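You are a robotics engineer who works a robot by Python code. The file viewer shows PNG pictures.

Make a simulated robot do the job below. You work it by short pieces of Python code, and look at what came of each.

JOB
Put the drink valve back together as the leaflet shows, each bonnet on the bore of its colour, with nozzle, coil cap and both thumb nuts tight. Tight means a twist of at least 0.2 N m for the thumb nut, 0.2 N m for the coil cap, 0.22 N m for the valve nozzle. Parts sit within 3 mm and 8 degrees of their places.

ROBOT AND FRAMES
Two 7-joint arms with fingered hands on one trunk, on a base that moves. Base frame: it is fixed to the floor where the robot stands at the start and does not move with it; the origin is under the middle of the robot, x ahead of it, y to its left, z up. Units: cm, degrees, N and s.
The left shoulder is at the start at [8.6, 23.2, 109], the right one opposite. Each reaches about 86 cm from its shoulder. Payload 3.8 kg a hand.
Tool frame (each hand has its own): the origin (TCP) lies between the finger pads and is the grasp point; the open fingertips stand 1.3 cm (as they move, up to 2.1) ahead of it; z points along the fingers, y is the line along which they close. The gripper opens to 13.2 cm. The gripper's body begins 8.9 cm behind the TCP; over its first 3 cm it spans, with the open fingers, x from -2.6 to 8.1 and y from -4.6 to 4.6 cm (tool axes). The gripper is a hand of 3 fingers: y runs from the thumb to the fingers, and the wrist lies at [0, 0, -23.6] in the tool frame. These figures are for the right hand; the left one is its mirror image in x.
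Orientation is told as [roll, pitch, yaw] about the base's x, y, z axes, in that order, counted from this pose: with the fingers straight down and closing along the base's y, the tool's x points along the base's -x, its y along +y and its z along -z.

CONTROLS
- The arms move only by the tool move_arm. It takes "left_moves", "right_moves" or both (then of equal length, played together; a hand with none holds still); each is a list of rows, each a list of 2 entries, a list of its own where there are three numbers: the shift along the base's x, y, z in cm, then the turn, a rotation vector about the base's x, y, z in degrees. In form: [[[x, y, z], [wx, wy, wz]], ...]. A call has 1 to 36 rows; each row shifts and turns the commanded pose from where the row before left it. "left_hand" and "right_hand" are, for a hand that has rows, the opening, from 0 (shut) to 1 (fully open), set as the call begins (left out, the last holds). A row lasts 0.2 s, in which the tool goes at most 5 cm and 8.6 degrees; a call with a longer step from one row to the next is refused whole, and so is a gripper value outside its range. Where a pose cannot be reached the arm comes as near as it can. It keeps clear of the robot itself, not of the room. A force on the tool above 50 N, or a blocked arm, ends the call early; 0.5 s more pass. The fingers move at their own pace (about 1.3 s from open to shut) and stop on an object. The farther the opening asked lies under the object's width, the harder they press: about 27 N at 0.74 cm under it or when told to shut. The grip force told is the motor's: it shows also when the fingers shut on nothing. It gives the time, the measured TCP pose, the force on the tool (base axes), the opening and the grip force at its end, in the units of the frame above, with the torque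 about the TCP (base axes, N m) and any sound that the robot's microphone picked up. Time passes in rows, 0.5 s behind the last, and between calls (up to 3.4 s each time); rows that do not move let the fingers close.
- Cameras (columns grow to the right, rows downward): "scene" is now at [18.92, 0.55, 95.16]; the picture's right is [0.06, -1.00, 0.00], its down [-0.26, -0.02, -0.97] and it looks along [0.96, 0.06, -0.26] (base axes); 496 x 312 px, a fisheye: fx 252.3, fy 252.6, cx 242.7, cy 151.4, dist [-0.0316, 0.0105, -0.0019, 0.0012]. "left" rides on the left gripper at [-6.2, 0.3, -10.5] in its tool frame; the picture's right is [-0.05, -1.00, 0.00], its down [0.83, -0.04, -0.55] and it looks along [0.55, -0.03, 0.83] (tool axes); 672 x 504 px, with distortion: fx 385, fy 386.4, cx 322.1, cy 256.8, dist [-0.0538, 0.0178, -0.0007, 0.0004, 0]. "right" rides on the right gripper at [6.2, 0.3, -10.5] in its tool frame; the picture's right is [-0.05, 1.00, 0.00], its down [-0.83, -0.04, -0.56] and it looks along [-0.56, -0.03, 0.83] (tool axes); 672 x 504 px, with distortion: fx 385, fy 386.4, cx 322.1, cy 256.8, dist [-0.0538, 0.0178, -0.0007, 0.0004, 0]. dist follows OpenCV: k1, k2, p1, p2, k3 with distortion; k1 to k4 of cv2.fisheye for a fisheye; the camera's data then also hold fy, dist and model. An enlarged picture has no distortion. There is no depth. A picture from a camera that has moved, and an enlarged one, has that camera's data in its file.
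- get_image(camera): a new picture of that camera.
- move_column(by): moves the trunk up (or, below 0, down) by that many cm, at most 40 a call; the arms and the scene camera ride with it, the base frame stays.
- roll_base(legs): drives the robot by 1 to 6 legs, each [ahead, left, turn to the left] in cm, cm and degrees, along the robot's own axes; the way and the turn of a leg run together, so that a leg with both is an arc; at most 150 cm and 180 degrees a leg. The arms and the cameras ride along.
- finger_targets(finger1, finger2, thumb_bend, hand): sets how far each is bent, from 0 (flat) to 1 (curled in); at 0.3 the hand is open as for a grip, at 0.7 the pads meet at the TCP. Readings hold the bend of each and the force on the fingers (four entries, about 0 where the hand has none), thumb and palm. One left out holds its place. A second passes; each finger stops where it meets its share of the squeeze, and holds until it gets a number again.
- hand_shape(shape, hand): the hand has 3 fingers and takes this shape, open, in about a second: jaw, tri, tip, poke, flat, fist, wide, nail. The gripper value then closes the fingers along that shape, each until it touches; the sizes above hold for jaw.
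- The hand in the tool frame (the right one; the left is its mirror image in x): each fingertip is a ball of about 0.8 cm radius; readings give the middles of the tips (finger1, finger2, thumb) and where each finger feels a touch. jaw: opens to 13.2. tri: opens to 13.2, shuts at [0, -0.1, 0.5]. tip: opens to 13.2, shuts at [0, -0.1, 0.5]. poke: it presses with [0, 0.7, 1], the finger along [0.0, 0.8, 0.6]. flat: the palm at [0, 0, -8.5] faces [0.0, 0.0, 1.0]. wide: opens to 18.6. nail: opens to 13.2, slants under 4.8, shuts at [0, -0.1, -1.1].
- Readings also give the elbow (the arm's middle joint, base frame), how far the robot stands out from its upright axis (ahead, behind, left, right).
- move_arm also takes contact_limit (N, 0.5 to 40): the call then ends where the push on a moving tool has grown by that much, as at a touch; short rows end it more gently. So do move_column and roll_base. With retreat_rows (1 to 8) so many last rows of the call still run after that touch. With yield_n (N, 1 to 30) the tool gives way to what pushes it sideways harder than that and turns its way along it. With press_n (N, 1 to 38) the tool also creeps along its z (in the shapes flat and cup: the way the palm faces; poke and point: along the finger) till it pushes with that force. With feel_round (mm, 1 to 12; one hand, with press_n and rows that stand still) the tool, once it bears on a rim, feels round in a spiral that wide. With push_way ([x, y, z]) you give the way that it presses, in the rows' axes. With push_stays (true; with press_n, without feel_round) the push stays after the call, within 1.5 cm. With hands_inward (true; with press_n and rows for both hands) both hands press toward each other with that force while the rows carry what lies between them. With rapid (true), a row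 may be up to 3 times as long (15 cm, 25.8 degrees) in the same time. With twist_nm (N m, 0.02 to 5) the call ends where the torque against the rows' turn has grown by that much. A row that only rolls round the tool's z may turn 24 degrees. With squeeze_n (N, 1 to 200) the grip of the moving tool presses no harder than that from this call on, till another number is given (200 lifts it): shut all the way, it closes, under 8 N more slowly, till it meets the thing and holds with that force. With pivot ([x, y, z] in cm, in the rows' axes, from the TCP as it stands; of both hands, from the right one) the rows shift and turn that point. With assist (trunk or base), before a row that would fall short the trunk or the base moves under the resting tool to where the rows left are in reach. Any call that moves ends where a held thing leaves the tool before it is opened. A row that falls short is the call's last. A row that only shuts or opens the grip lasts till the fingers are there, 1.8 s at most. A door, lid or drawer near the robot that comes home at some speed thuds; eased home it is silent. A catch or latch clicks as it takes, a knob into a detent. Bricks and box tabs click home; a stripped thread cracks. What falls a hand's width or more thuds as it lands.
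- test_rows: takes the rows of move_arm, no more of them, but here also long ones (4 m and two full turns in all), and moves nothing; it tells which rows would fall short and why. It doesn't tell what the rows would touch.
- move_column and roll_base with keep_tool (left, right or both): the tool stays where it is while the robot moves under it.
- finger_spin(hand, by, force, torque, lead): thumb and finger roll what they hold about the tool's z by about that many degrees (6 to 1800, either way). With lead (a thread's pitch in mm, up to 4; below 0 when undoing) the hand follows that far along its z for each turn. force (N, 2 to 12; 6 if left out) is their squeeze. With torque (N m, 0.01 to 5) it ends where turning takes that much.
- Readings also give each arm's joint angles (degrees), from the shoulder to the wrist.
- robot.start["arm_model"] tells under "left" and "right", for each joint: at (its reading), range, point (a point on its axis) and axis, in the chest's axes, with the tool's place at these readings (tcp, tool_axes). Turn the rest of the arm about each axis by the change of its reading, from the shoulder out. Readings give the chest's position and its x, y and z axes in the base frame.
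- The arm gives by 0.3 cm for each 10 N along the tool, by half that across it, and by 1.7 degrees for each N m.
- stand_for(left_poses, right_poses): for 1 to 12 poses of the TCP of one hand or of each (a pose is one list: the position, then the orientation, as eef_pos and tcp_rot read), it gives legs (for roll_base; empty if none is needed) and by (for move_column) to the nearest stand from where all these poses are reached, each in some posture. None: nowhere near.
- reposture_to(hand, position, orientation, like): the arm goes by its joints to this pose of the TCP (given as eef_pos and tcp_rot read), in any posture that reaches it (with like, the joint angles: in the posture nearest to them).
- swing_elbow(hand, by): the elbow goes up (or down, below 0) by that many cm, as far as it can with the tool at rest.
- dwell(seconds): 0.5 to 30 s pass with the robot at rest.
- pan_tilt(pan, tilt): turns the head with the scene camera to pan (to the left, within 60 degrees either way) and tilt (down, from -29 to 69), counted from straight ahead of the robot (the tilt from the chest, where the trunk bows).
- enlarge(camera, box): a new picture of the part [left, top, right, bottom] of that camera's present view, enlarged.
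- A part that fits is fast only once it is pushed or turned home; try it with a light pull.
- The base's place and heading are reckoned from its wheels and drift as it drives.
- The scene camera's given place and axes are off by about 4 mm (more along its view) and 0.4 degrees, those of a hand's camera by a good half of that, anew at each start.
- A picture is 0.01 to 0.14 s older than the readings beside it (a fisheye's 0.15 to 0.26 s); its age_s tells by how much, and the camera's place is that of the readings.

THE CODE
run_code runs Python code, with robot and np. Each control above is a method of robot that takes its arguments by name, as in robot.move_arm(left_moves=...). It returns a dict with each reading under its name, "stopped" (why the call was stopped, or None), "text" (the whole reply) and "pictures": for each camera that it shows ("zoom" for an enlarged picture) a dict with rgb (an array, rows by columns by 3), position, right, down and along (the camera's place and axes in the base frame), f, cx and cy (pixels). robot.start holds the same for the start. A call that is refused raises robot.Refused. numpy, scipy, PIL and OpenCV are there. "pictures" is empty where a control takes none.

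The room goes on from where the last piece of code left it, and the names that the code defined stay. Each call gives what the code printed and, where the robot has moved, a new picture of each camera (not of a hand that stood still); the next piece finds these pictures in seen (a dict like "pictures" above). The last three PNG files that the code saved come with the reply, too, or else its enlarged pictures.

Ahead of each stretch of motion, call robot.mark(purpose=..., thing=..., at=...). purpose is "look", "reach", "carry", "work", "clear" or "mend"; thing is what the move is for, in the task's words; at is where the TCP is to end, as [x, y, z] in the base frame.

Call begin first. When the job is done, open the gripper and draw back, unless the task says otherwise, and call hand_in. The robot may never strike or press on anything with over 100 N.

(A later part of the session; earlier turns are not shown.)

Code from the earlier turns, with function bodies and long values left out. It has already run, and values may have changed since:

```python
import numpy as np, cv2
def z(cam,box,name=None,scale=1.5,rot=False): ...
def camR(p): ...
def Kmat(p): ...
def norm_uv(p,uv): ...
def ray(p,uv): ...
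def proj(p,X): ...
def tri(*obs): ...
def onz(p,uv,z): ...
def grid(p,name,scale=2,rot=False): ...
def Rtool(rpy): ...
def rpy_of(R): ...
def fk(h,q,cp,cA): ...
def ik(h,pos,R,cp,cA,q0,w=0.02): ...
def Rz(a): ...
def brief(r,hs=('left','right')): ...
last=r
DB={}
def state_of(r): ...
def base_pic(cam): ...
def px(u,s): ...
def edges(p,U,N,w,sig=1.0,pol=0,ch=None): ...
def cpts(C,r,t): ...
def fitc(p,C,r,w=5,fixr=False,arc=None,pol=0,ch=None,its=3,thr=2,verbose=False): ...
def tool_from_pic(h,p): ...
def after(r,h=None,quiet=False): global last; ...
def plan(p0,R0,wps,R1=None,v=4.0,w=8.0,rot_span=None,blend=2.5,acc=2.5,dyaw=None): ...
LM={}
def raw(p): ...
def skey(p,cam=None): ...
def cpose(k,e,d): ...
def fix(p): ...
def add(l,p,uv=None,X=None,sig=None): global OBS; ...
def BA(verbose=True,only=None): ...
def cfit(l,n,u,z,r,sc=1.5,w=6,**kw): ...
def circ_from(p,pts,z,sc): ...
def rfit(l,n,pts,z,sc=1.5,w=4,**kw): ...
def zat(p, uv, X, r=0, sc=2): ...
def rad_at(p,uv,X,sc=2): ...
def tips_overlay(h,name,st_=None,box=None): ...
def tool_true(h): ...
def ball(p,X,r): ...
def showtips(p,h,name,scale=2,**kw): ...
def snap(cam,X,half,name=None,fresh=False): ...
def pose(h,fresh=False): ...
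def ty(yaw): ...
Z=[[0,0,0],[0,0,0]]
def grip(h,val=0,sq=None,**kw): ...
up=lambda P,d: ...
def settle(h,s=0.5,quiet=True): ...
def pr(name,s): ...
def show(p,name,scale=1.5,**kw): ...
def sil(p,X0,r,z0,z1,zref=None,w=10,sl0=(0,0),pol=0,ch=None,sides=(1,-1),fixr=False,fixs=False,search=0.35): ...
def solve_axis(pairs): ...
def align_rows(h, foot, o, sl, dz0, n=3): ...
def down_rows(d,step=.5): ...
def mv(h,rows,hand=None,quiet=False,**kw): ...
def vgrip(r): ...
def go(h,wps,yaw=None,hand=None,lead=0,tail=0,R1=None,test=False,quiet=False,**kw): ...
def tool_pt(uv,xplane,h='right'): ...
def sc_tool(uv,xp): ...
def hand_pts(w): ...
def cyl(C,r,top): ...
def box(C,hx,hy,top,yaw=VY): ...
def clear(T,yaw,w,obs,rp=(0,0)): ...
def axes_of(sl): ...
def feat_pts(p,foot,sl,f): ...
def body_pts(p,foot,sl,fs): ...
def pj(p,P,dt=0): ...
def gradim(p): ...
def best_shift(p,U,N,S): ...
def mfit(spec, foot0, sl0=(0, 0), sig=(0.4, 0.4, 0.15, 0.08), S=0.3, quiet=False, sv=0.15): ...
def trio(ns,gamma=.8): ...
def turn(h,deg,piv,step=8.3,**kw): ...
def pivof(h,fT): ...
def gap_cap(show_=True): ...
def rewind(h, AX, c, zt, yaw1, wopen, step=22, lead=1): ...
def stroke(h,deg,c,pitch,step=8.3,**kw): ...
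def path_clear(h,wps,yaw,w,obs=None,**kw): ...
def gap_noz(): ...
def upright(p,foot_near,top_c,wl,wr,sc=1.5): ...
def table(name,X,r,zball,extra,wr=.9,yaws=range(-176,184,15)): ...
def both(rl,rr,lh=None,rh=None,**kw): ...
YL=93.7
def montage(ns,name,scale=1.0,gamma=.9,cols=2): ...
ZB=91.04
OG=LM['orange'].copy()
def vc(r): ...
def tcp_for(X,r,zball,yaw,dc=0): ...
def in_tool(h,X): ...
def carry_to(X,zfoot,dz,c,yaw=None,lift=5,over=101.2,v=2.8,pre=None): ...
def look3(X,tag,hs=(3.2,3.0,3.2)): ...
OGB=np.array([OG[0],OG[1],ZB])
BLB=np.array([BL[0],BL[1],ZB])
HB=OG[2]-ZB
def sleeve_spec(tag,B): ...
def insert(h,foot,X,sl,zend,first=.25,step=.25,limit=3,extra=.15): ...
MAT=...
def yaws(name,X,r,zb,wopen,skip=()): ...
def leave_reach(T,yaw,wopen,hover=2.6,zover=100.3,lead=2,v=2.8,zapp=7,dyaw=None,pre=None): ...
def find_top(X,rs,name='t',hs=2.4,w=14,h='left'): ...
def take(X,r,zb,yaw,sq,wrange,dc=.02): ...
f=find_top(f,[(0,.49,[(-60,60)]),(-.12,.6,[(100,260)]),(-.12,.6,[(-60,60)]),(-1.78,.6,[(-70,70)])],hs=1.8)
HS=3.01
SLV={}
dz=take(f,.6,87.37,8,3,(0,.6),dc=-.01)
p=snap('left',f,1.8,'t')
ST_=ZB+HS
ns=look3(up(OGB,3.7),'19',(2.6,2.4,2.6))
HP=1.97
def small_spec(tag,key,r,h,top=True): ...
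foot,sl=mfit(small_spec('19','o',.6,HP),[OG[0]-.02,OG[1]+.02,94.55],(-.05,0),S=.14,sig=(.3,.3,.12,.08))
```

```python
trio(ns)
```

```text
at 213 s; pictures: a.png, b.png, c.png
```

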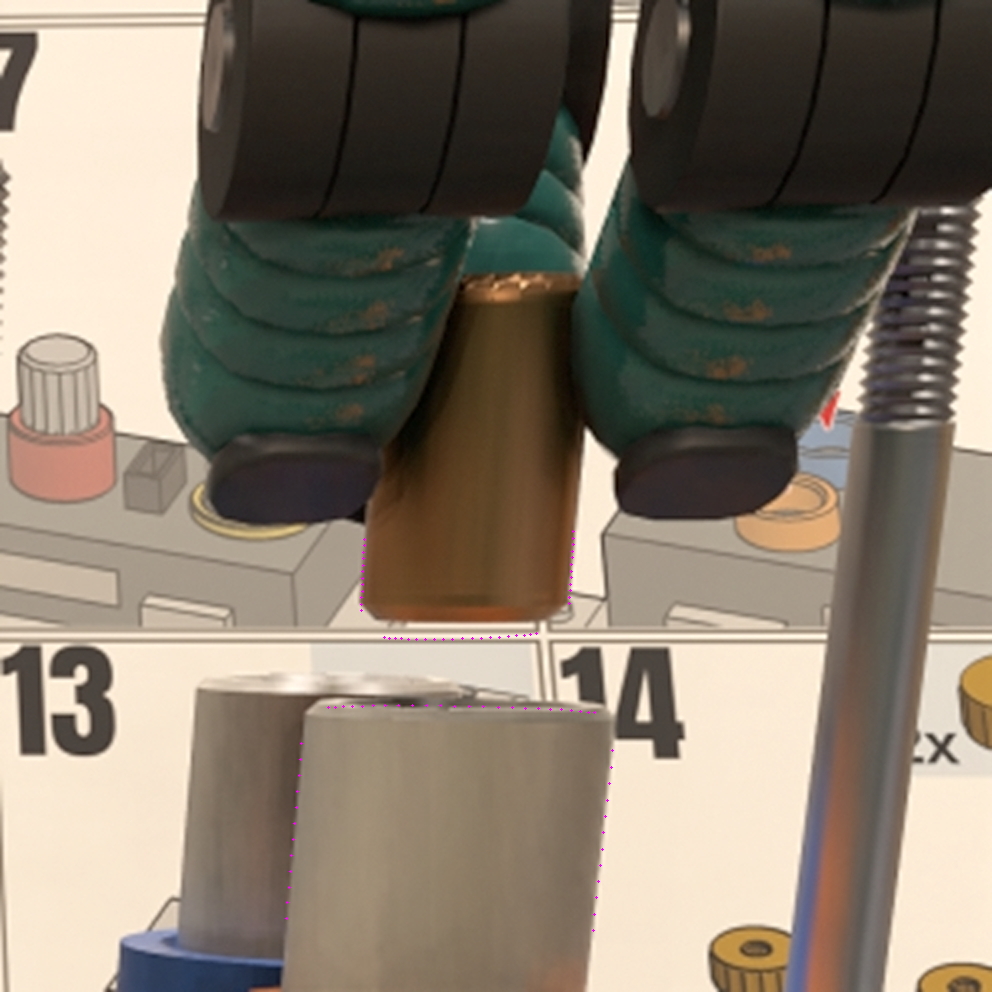

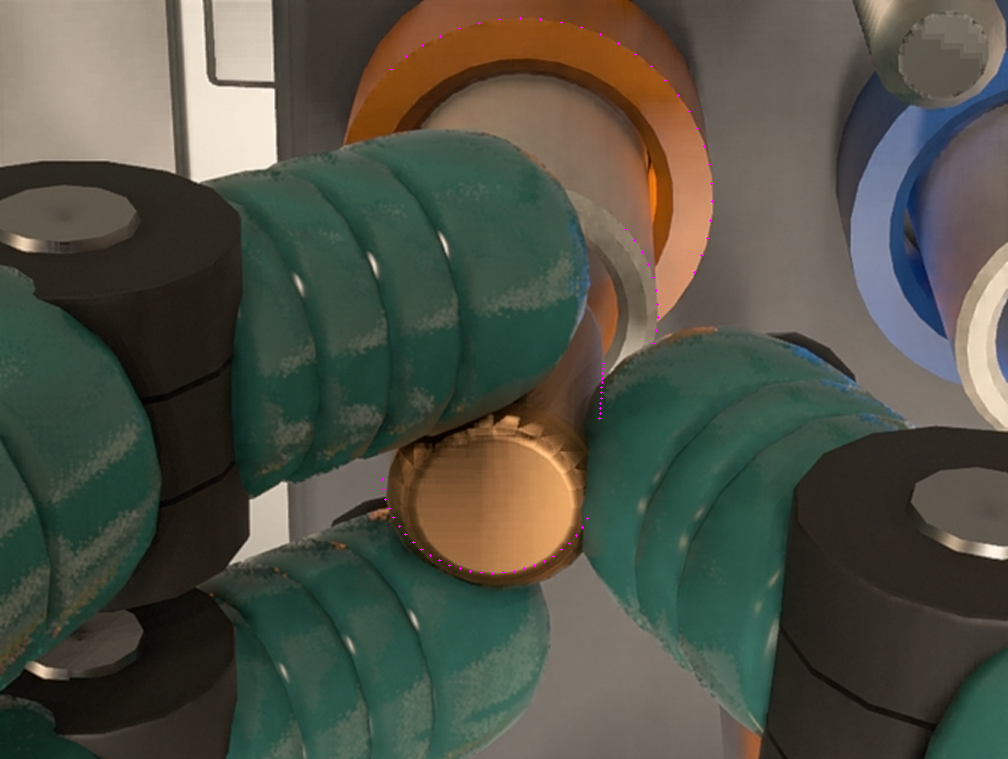

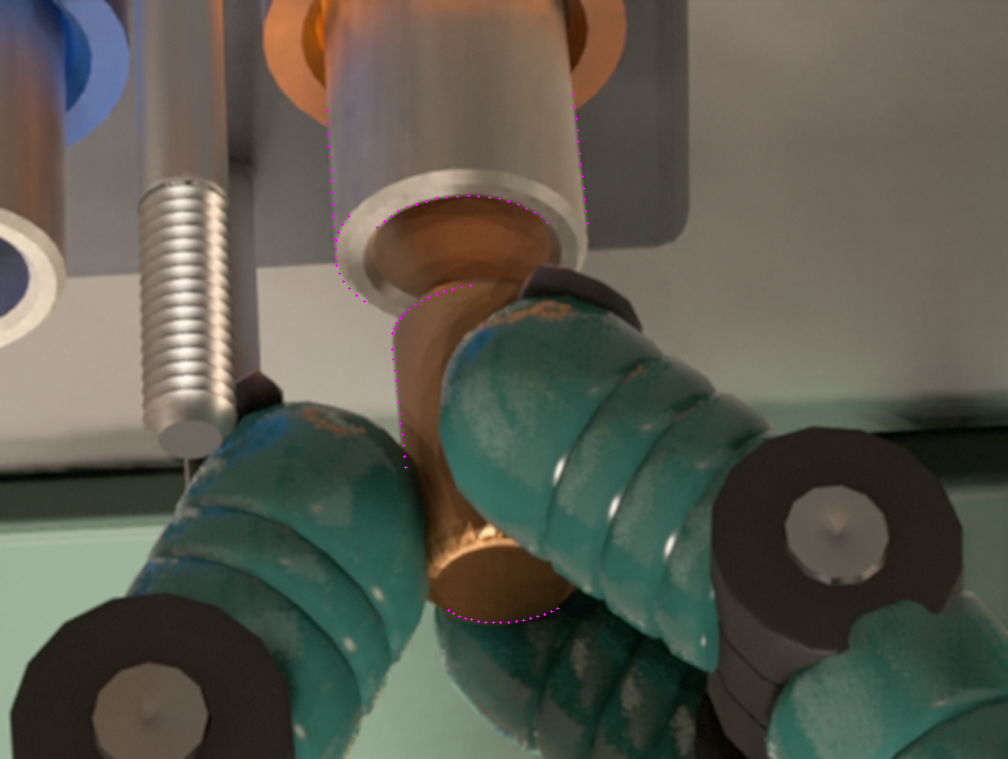

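```python
spec=small_spec('19','o',.6,HP)
spec['S19']['part']=[('s',.6,.15,1.2,(1,)),('s',.6,.12,.55,(-1,)),('c',0,.5,[(-60,60)])]
f2,s2=mfit(spec,foot+[0,0,.09],(-.04,.03),S=.05)
print((f2-SLV['o']).round(3))
trio(ns)
```

```text
foot [ 67.612 -10.336  94.56 ] +- [0.01 0.01 0.01] tilt [-0.79  0.66] +- [0.4 0.5]
 q [('S19', 'part', 0.99), ('S19', 'ref', 0.83), ('L19', 'part', 0.67), ('L19', 'ref', 0.91), ('R19', 'part', 0.78), ('R19', 'ref', 0.91)] dcam [[-0.22, -0.03, -0.02], [0.0, 0.03, -0.02], [-0.05, -0.02, -0.02]]
[-0.061  0.044  3.527]
at 213 s; pictures: a.png, b.png, c.png
```

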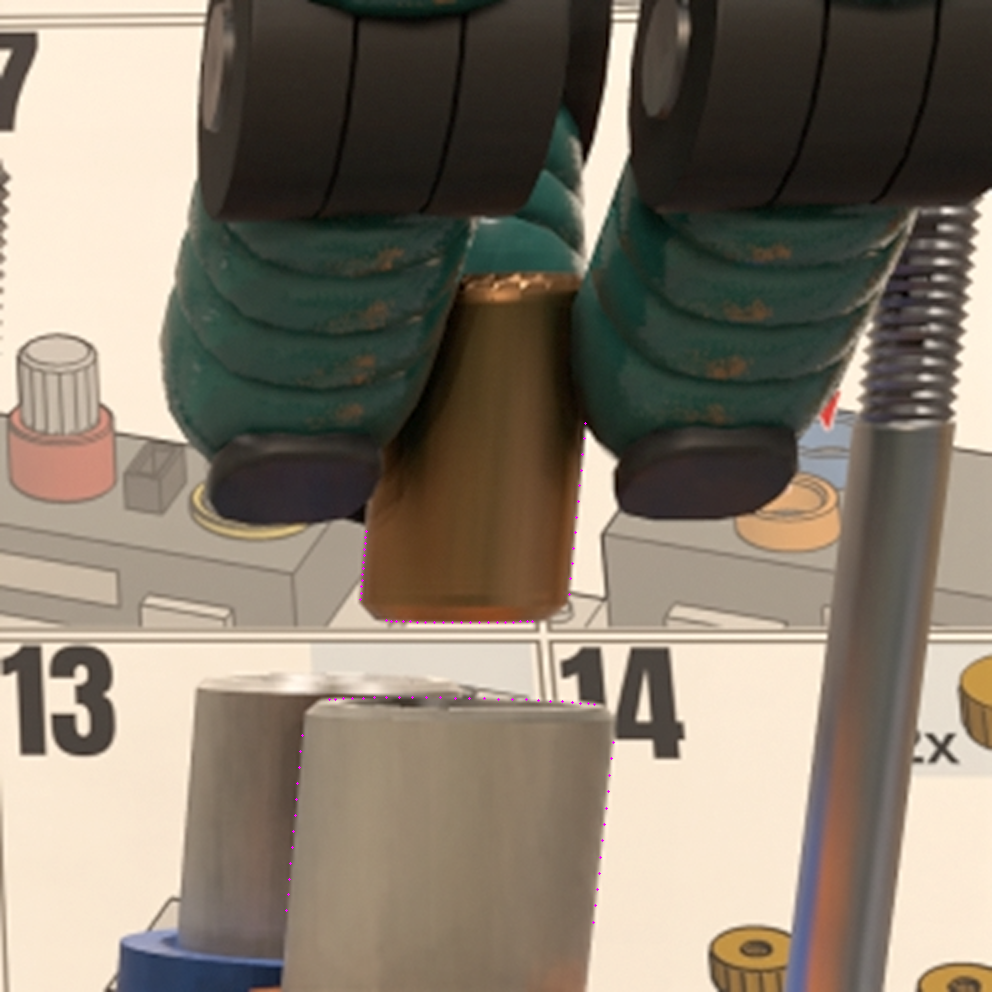

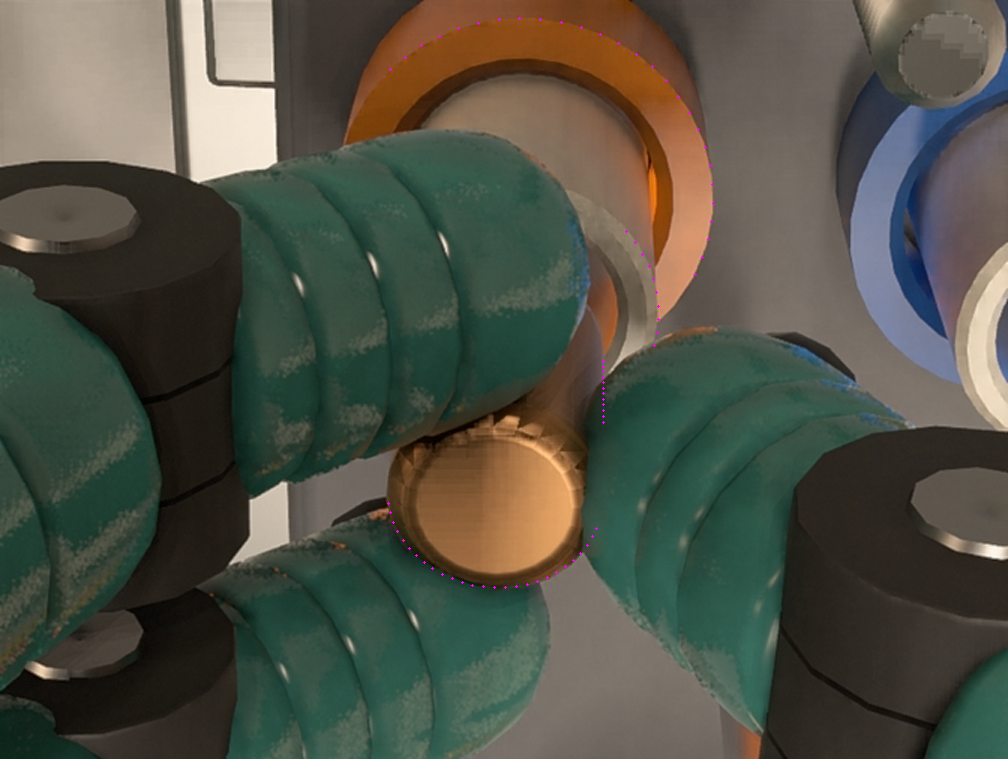

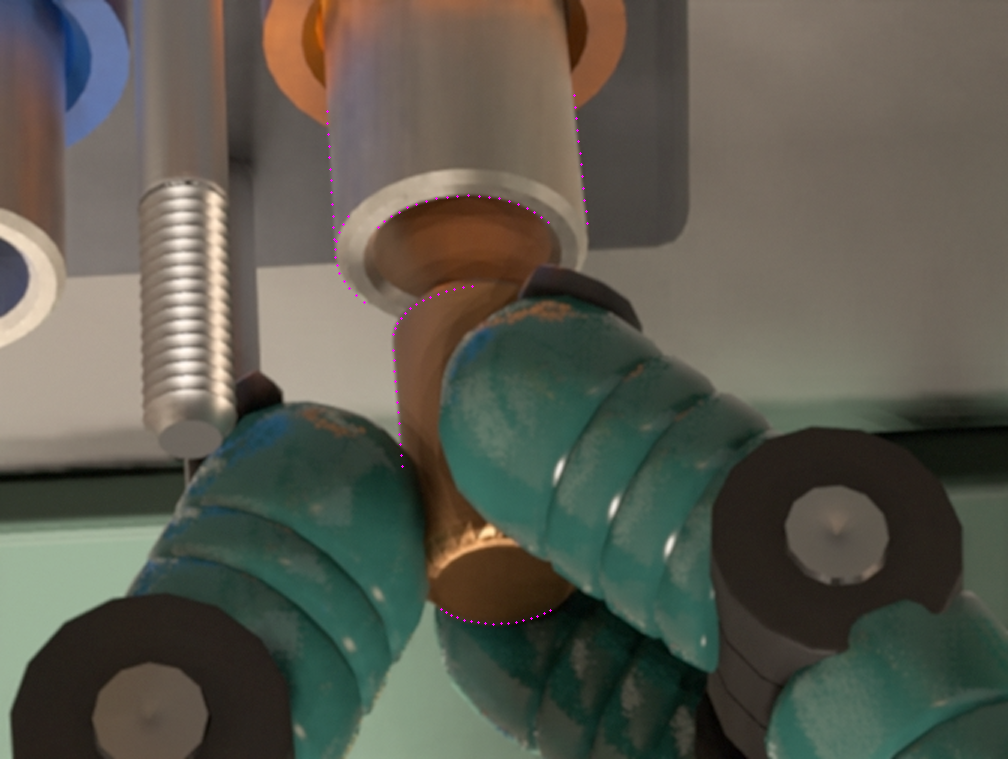

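```python
foot,sl=f2,s2
robot.mark(purpose='carry',thing='brown piston into the sleeve of the orange bore',at=[68.03,-10.32,95.4])
r=insert('left',foot,SLV['o'],sl,ST_-.55,first=.25,step=.22,limit=2,extra=.1)
base_pic('right')
ns=look3(np.r_[SLV['o'][:2],94.3],'20'); trio(ns)
```

```text
t=214.8 left [ 68.1  -10.26  95.44] [ 0.8 -0.5 93.6] F [0.8, -0.2, 0.7] T [0.02, 0.01, -0.01] w 0.02 g 3.2 ff [3.4, 2.6, 0.0, 0.1, 4.4, 0.0] | stop: stopped in row 7 (left hand): the force on the tool changed by as much as was asked; the commanded pose now lies on the row's line, as far along as the tool got 
sank 1.19 of 1.06
at 215 s; pictures: scene, left, a.png, b.png, c.png
```

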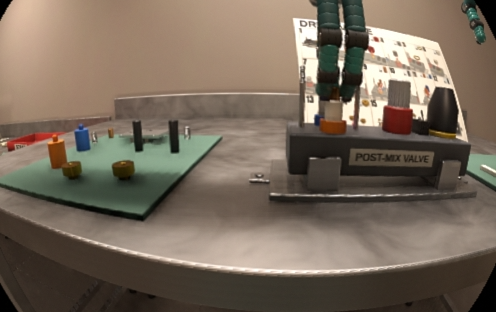

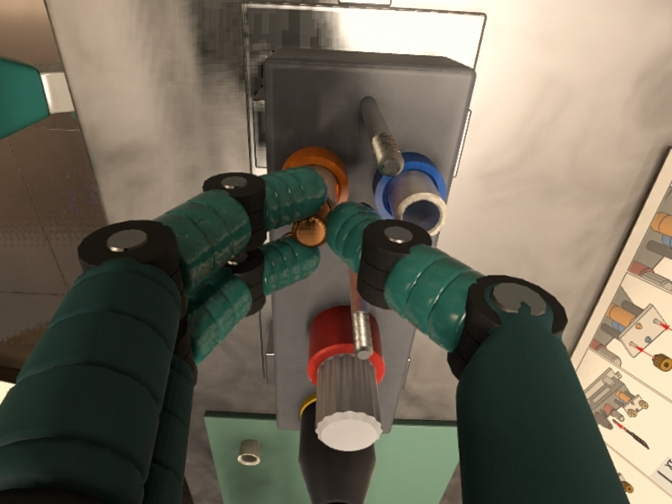

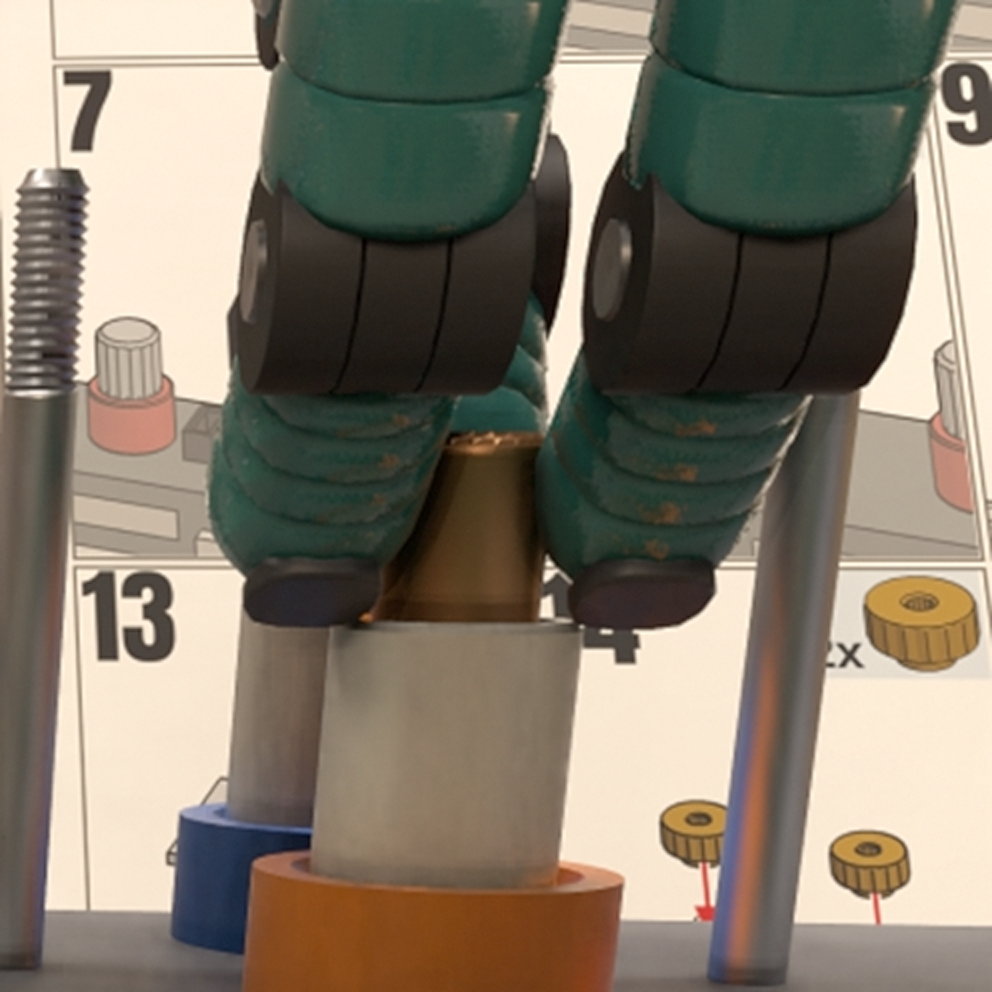

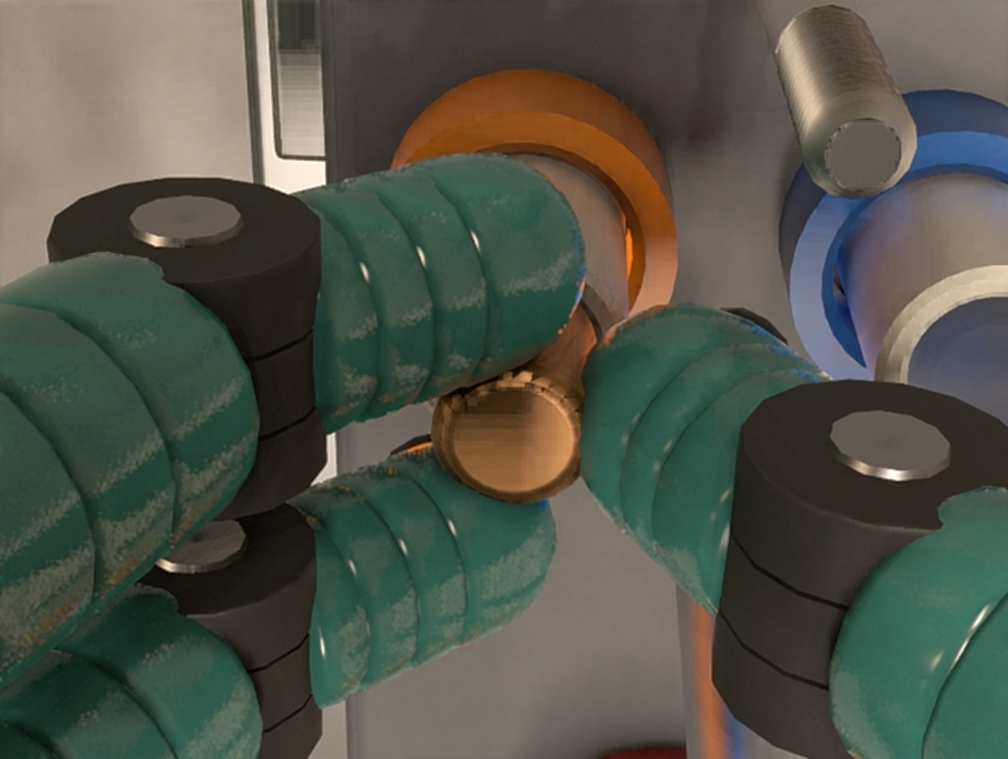

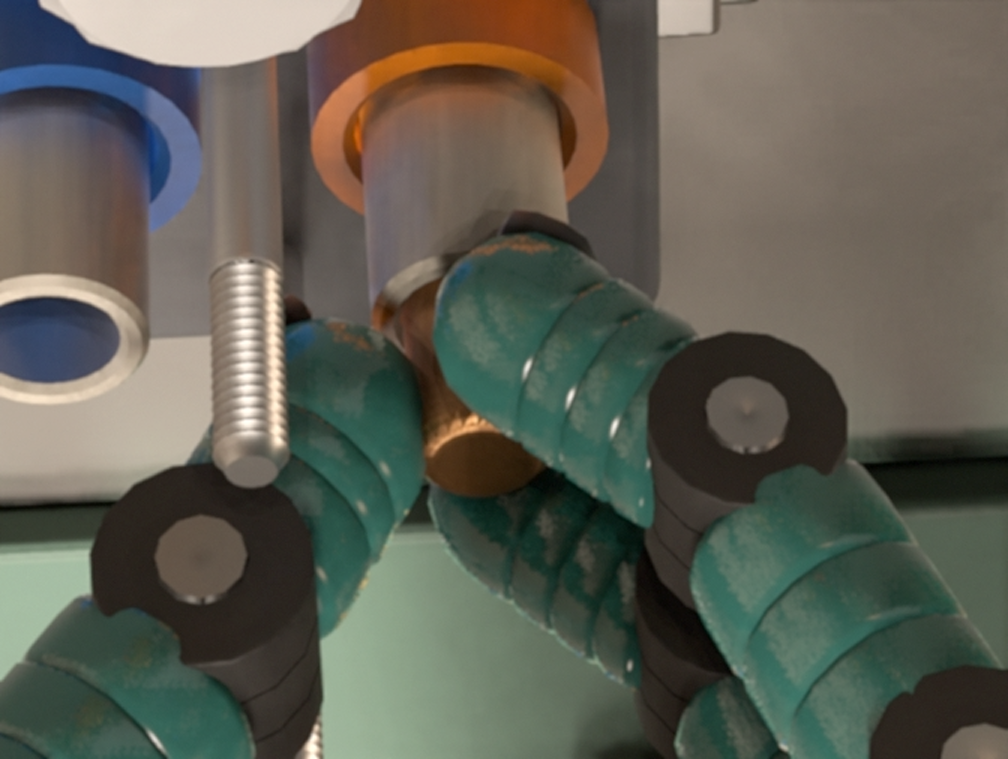

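```python
print({k:np.round(v,2).tolist() for k,v in LM.items()}); print(list(MAT.keys()))
def leave_reach(T,yaw,wopen,hover=2.6,zover=100.3,lead=2,v=2.8,zapp=7,dyaw=None,pre=None,un0=0.,test=False):
    p0,R=pose('left'); fz=max(0,last['left_contact_force'][2]); un=(.045*fz if fz>1.2 else 0)+un0
    Hh=up(T,hover); d=Hh[:2]-p0[:2]; d/=np.linalg.norm(d); zover=max(zover,p0[2]+2)
    W=[np.r_[p0[:2],zover],np.r_[p0[:2]+d*7.5,zover]]+(pre or [])+[up(T,zapp),Hh]
    rows=[[[0,0,un],[0,0,0]]]+[Z]*(lead-1)+plan(p0+[0,0,un0],R,W,Rtool([0,0,yaw]),v=v,blend=1.8,rot_span=(1,len(W)-1),dyaw=dyaw)+[Z]
    if test: print(len(rows),robot.test_rows(left_moves=rows)['text']); return
    return mv('left',rows,hand=wopen/13.2)
X=np.array(LM['pistonB']); T=tcp_for(X,.6,X[2]-.35,94); print(T)
yaws('pistonB',X,.6,X[2]-.35,1.85)
leave_reach(T,94,1.85,un0=.12,test=True)
```

```text
{'blue': [71.37, -10.12, 92.11], 'boss': [70.59, -25.24, 92.09], 'cap': [65.77, -43.48, 88.94], 'holder': [64.56, -39.14, 87.25], 'nozzle': [76.45, -46.72, 91.03], 'orange': [67.67, -10.39, 92.11], 'oring': [72.05, -38.6, 87.06], 'plunger': [64.57, -39.11, 90.78], 'studL': [69.29, -7.24, 97.42], 'studR': [69.73, -13.24, 97.42], 'tube': [70.12, -18.43, 94.84], 'bpin': [73.13, 28.2, 90.21], 'diff': [67.29, -49.14, 88.62], 'nutA': [63.71, 11.03, 87.48], 'nutB': [61.66, 17.85, 87.47], 'opin': [64.48, 24.57, 90.23], 'pistonA': [68.67, 25.06, 87.72], 'pistonB': [83.06, 29.83, 87.66], 'sleeveA': [68.98, 11.49, 88.76], 'sleeveB': [79.32, 11.38, 88.74], 'spacerA': [75.04, 10.24, 90.46], 'spacerB': [74.62, 16.45, 90.45], 'springA': [84.34, 12.24, 87.81], 'springB': [78.27, 30.15, 87.87]}
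['sleeveB', 'spacerA', 'spacerB', 'nutA', 'nutB', 'pistonA', 'pistonB', 'springA', 'springB', 'obon', 'opin', 'bbon', 'bpin', 'plate']
[83.491 29.862 87.755]
pistonB -86:0.8 -71:1.0 -56:1.6 -41:2.4 -26:2.3 -11:2.2 4:2.1 19:1.9 34:1.2 49:0.6 64:0.8 79:1.0 94:1.0 109:0.8 124:0.6 139:1.2 154:1.9 169:2.0
24 every row is in reach
left fingertips at the last pose, as now bent (base frame): [[82.6, 30.9, 89.8], [82.7, 28.5, 89.8], [84.3, 29.9, 89.8]]
at 215 s; pictures: scene
```

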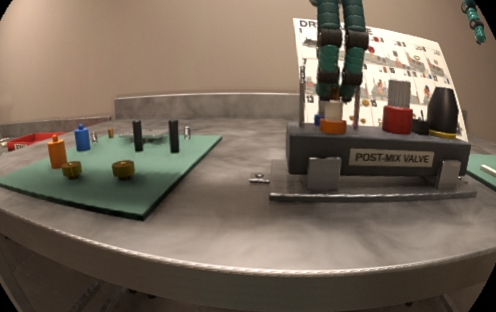

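```python
for k in ('sleeveB','pistonA'): MAT.pop(k,None)
robot.mark(purpose='reach',thing='second brown piston',at=T.round(1).tolist())
r=leave_reach(T,94,1.85,un0=.12)
base_pic('right')
snap('right',np.r_[SLV['o'][:2],93.5]+[1.8,0,0],4,'R21'); show(DB['R21'],'b.png',1.5,gamma=.8)
f=find_top(X,[(0,.49,[(-60,60)]),(-.12,.6,[(100,260)]),(-.12,.6,[(-60,60)]),(-1.78,.6,[(-70,70)])],hs=1.8)
show(DB['t'],'a.png',1.5,gamma=.8);
```

```text
t=219.9 left [83.45 29.73 90.31] [ 0.3 -0.1 94. ] F [-0.8, -0.3, -0.2] T [0.02, -0.02, 0.02] w 1.89 g 0.2 ff [0.0, 0.0, 0.1, 0.0, 0.0, 0.1] | stop: None 
foot [82.939 29.538 87.655] +- [0. 0. 0.] tilt [ 0. -0.] +- [0. 0.]
 q [('t', 'part', 0.51)] dcam [[0.0, 0.0, -0.0]]
moved [-0.13 -0.29  0.  ]
at 220 s; pictures: scene, left, b.png, a.png
```

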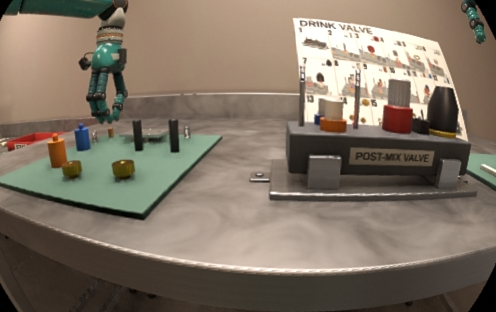

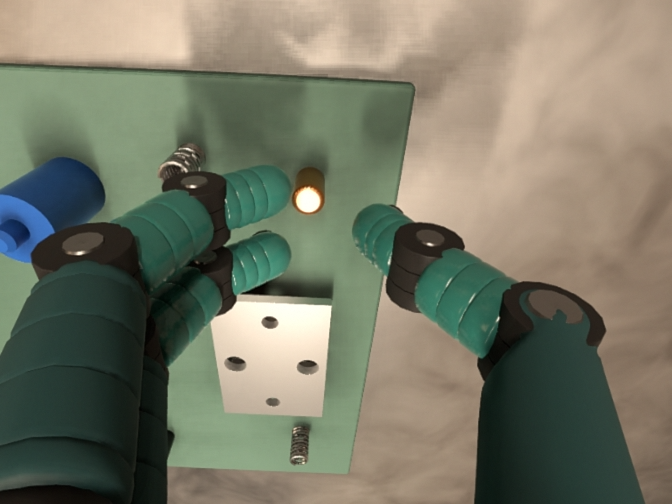

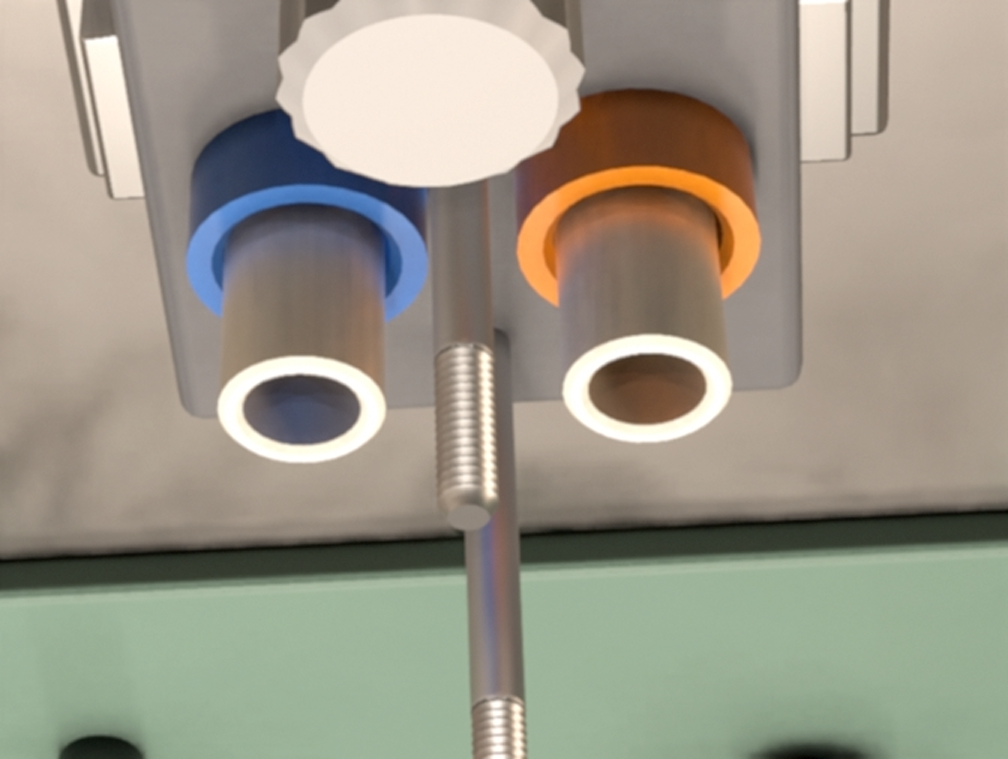

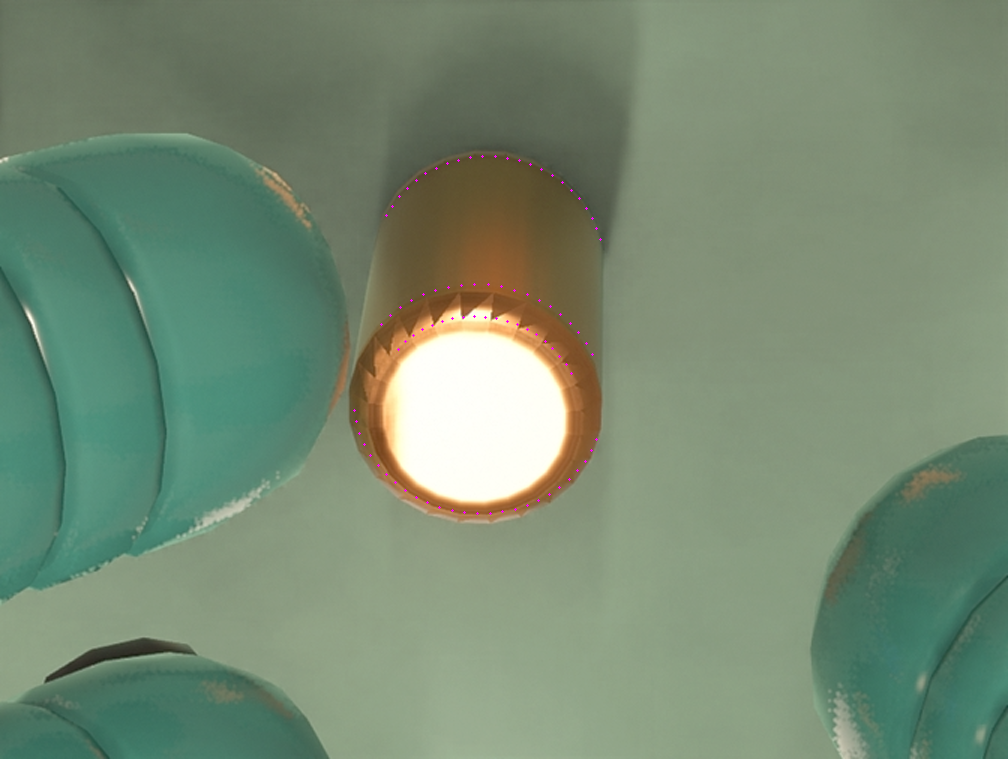

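```python
Xp=f.copy(); Xp[1]-=.01
dz=take(Xp,.6,87.7-.35,94,3,(-.2,.35)); print(dz)
snap('left',Xp,2.5,'t2'); show(DB['t2'],'a.png',1.5,gamma=.8);
```

```text
t=221.7 left [83.43 29.53 87.84] [-0.3  0.4 94. ] F [0.7, -0.4, 0.5] T [0.03, -0.01, 0.03] w 1.89 g 0.1 ff [0.1, 0.1, 0.0, 0.0, 0.1, 0.1] | stop: None 
t=223.0 left [83.43 29.54 87.83] [-0.2  0.4 94. ] F [0.5, -0.5, 0.2] T [-0.01, 0.02, -0.02] w 0.13 g 2.8 ff [2.1, 1.7, 0.1, 0.1, 2.9, 0.0] | stop: None 
  tips [[-1.21, 0.84, 0.54], [1.22, 0.75, 0.54], [0.01, -0.88, 0.4]] [('left_touch', [[-0.4, 0.57, 0.55], [0.66, 0.69, 0.5], [-0.03, -0.22, 0.47]])]
2.061214543730003
at 223 s; pictures: scene, left, a.png
```

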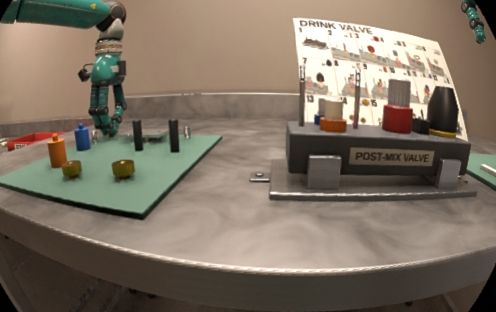

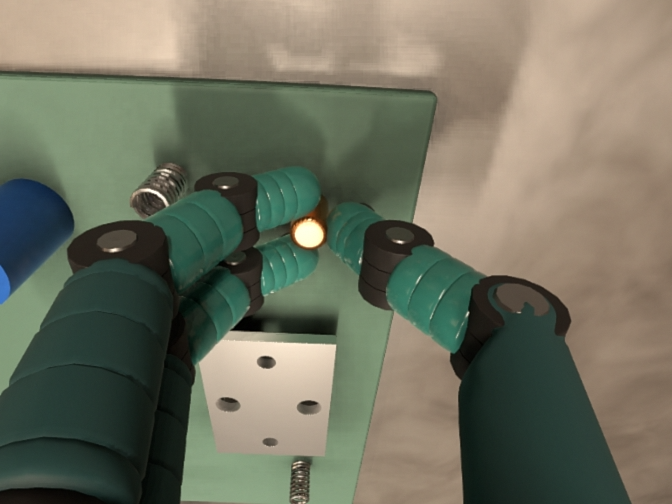

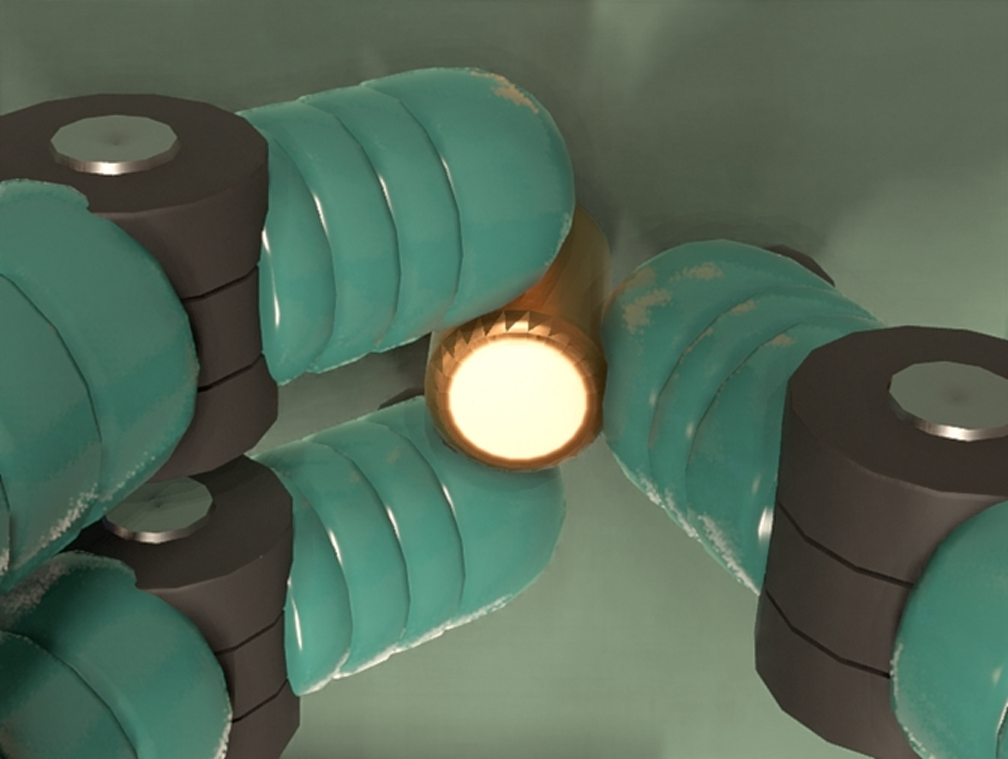

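```python
MAT.pop('pistonB',None)
robot.mark(purpose='carry',thing='second brown piston into the sleeve of the blue bore',at=[71.8,-10.06,95.4])
r=carry_to(SLV['b'],ST_+.5,dz,.42,lift=5.5)
p,R=pose('left'); f0=np.r_[(p+.42*ty(YL))[:2],p[2]-dz]
ns=look3(f0+[0,0,.3],'22')
spec=small_spec('22','b',.6,HP)
spec['S22']['part']=[('s',.6,.15,1.2,(1,)),('s',.6,.12,.55,(-1,)),('c',0,.5,[(-60,60)])]
foot,sl=mfit(spec,f0,(0,0),S=.2); print((foot-SLV['b']).round(3)); trio(ns)
```

```text
t=227.7 left [71.77 -9.93 96.54] [ 0.3 -0.4 94. ] F [0.4, -0.3, -0.8] T [-0.03, 0.0, -0.02] w 0.15 g 3.0 ff [2.0, 2.0, 0.1, 0.0, 2.8, 0.0] | stop: None 
foot [71.472 -9.964 94.651] +- [0.01 0.01 0.01] tilt [-1.91  1.3 ] +- [0.4 0.7]
 q [('S22', 'part', 0.95), ('S22', 'ref', 0.79), ('L22', 'part', 0.58), ('L22', 'ref', 0.99), ('R22', 'part', 0.76), ('R22', 'ref', 0.86)] dcam [[-0.11, -0.04, -0.02], [0.07, 0.1, 0.23], [-0.04, -0.04, 0.0]]
[0.063 0.123 3.62 ]
at 228 s; pictures: scene, left, a.png, b.png, c.png
```

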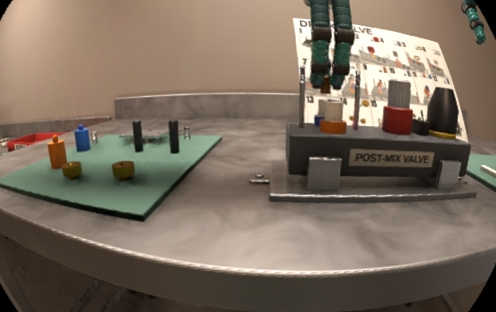

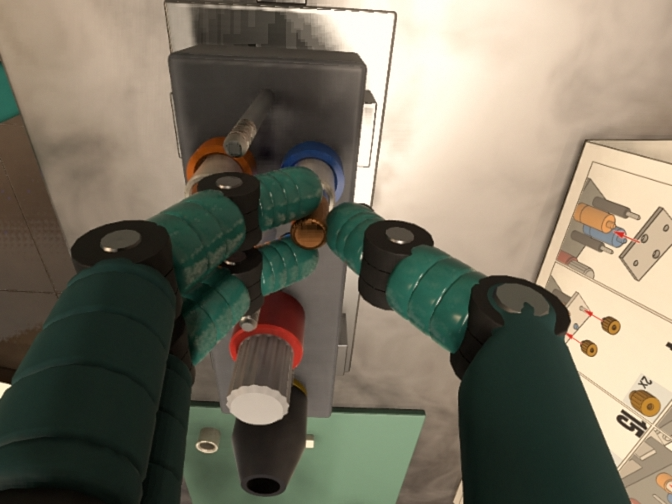

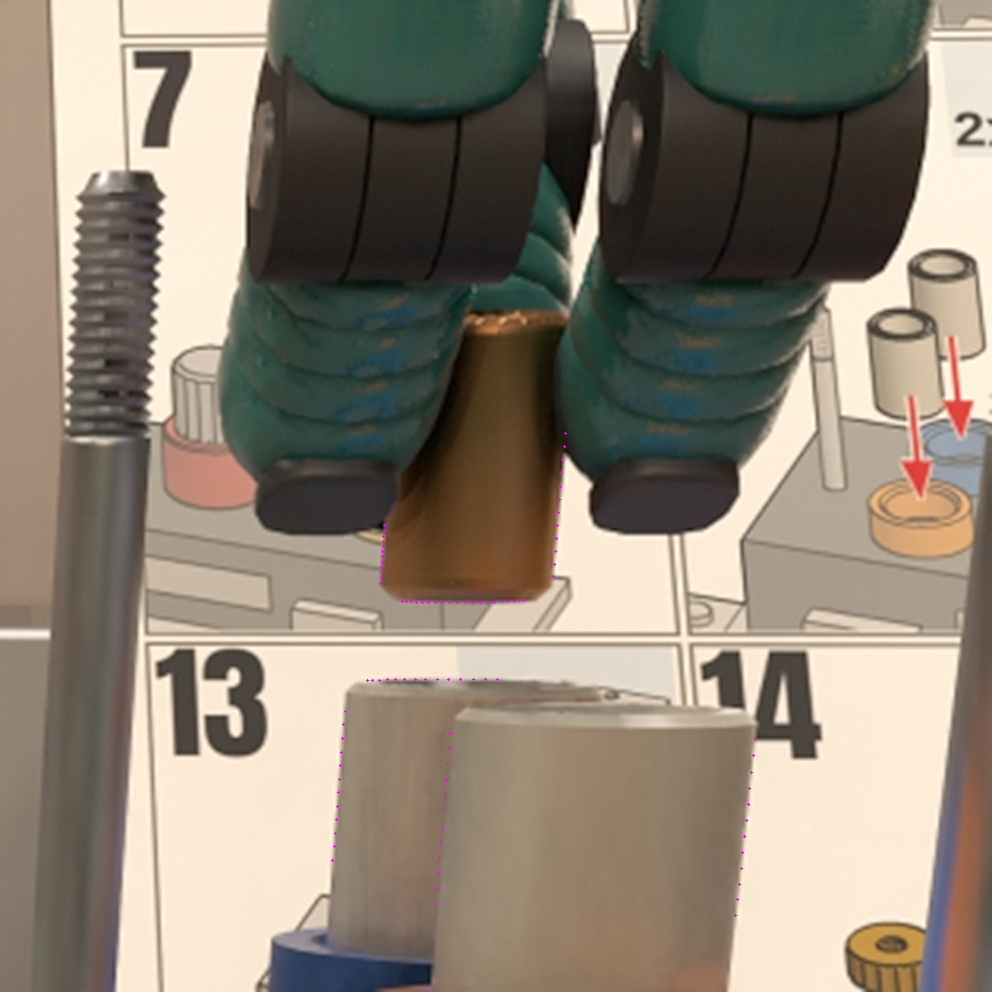

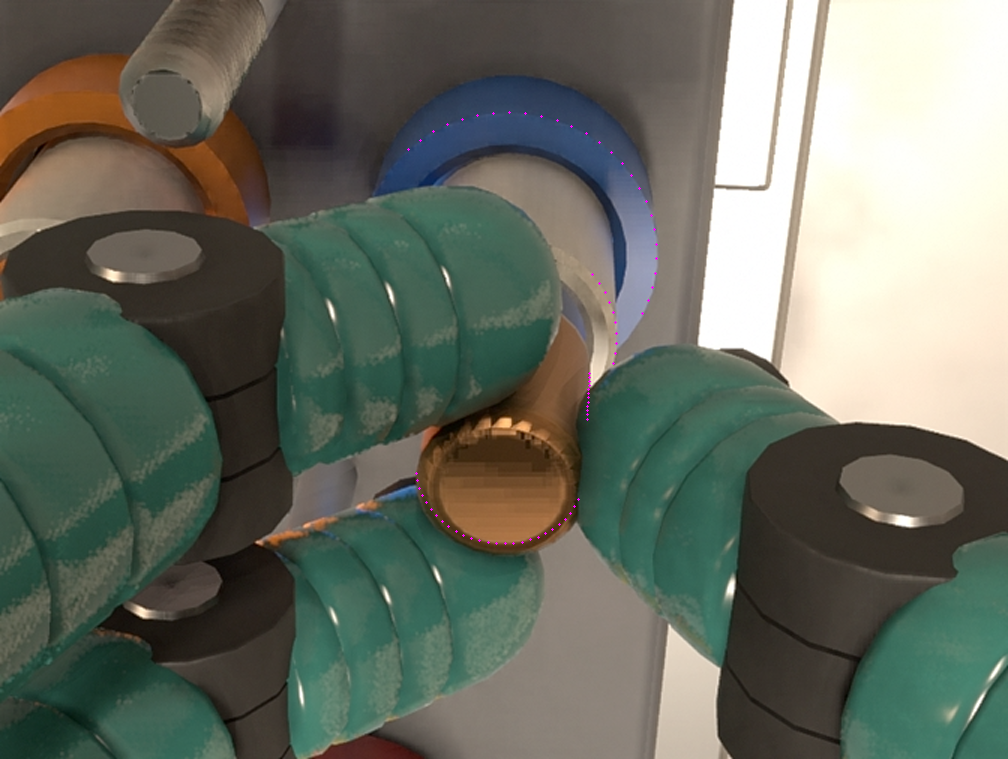

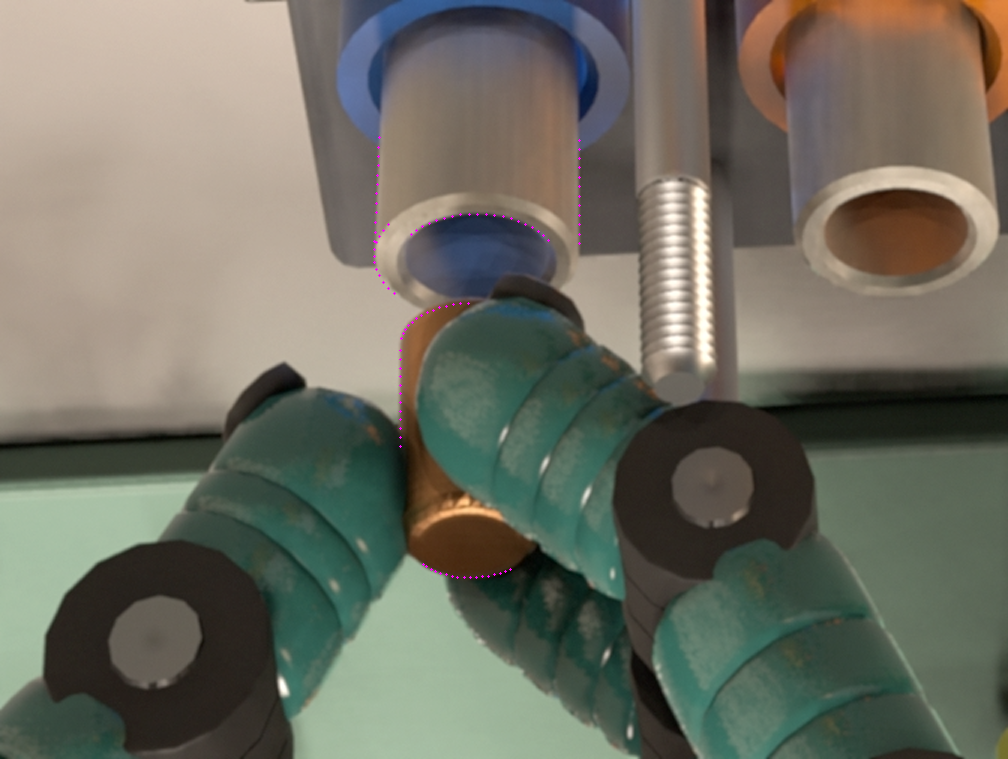

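```python
spec['L22']['part']=[('s',.6,.15,1,(-1,))]
f2,s2=mfit(spec,foot,(sl[0],0),S=.05); print((f2-SLV['b']).round(3))
assert np.linalg.norm((f2-foot)[:2])<.05
foot,sl=f2,s2
r=insert('left',foot,SLV['b'],sl,ST_-.45,first=.3,step=.22,limit=2,extra=.06)
base_pic('right')
ns=look3(np.r_[SLV['b'][:2],94.3],'23'); trio(ns)
```

```text
foot [71.472 -9.961 94.654] +- [0.01 0.01 0.01] tilt [-1.77  0.59] +- [0.7 0.7]
 q [('S22', 'part', 0.95), ('S22', 'ref', 0.75), ('L22', 'part', 0.5), ('L22', 'ref', 0.95), ('R22', 'part', 0.74), ('R22', 'ref', 0.9)] dcam [[-0.11, -0.04, -0.01], [0.08, 0.05, 0.09], [-0.04, -0.02, -0.01]]
[0.063 0.126 3.623]
t=229.4 left [ 71.92 -10.1   95.5 ] [ 1.7 -1.  93.5] F [0.0, -0.1, 0.2] T [0.03, 0.02, 0.01] w 0.15 g 3.3 ff [2.0, 1.9, 0.1, 0.0, 2.9, 0.0] | stop: None 
sank 1.03 of 1.05
at 229 s; pictures: scene, left, a.png, b.png, c.png
```

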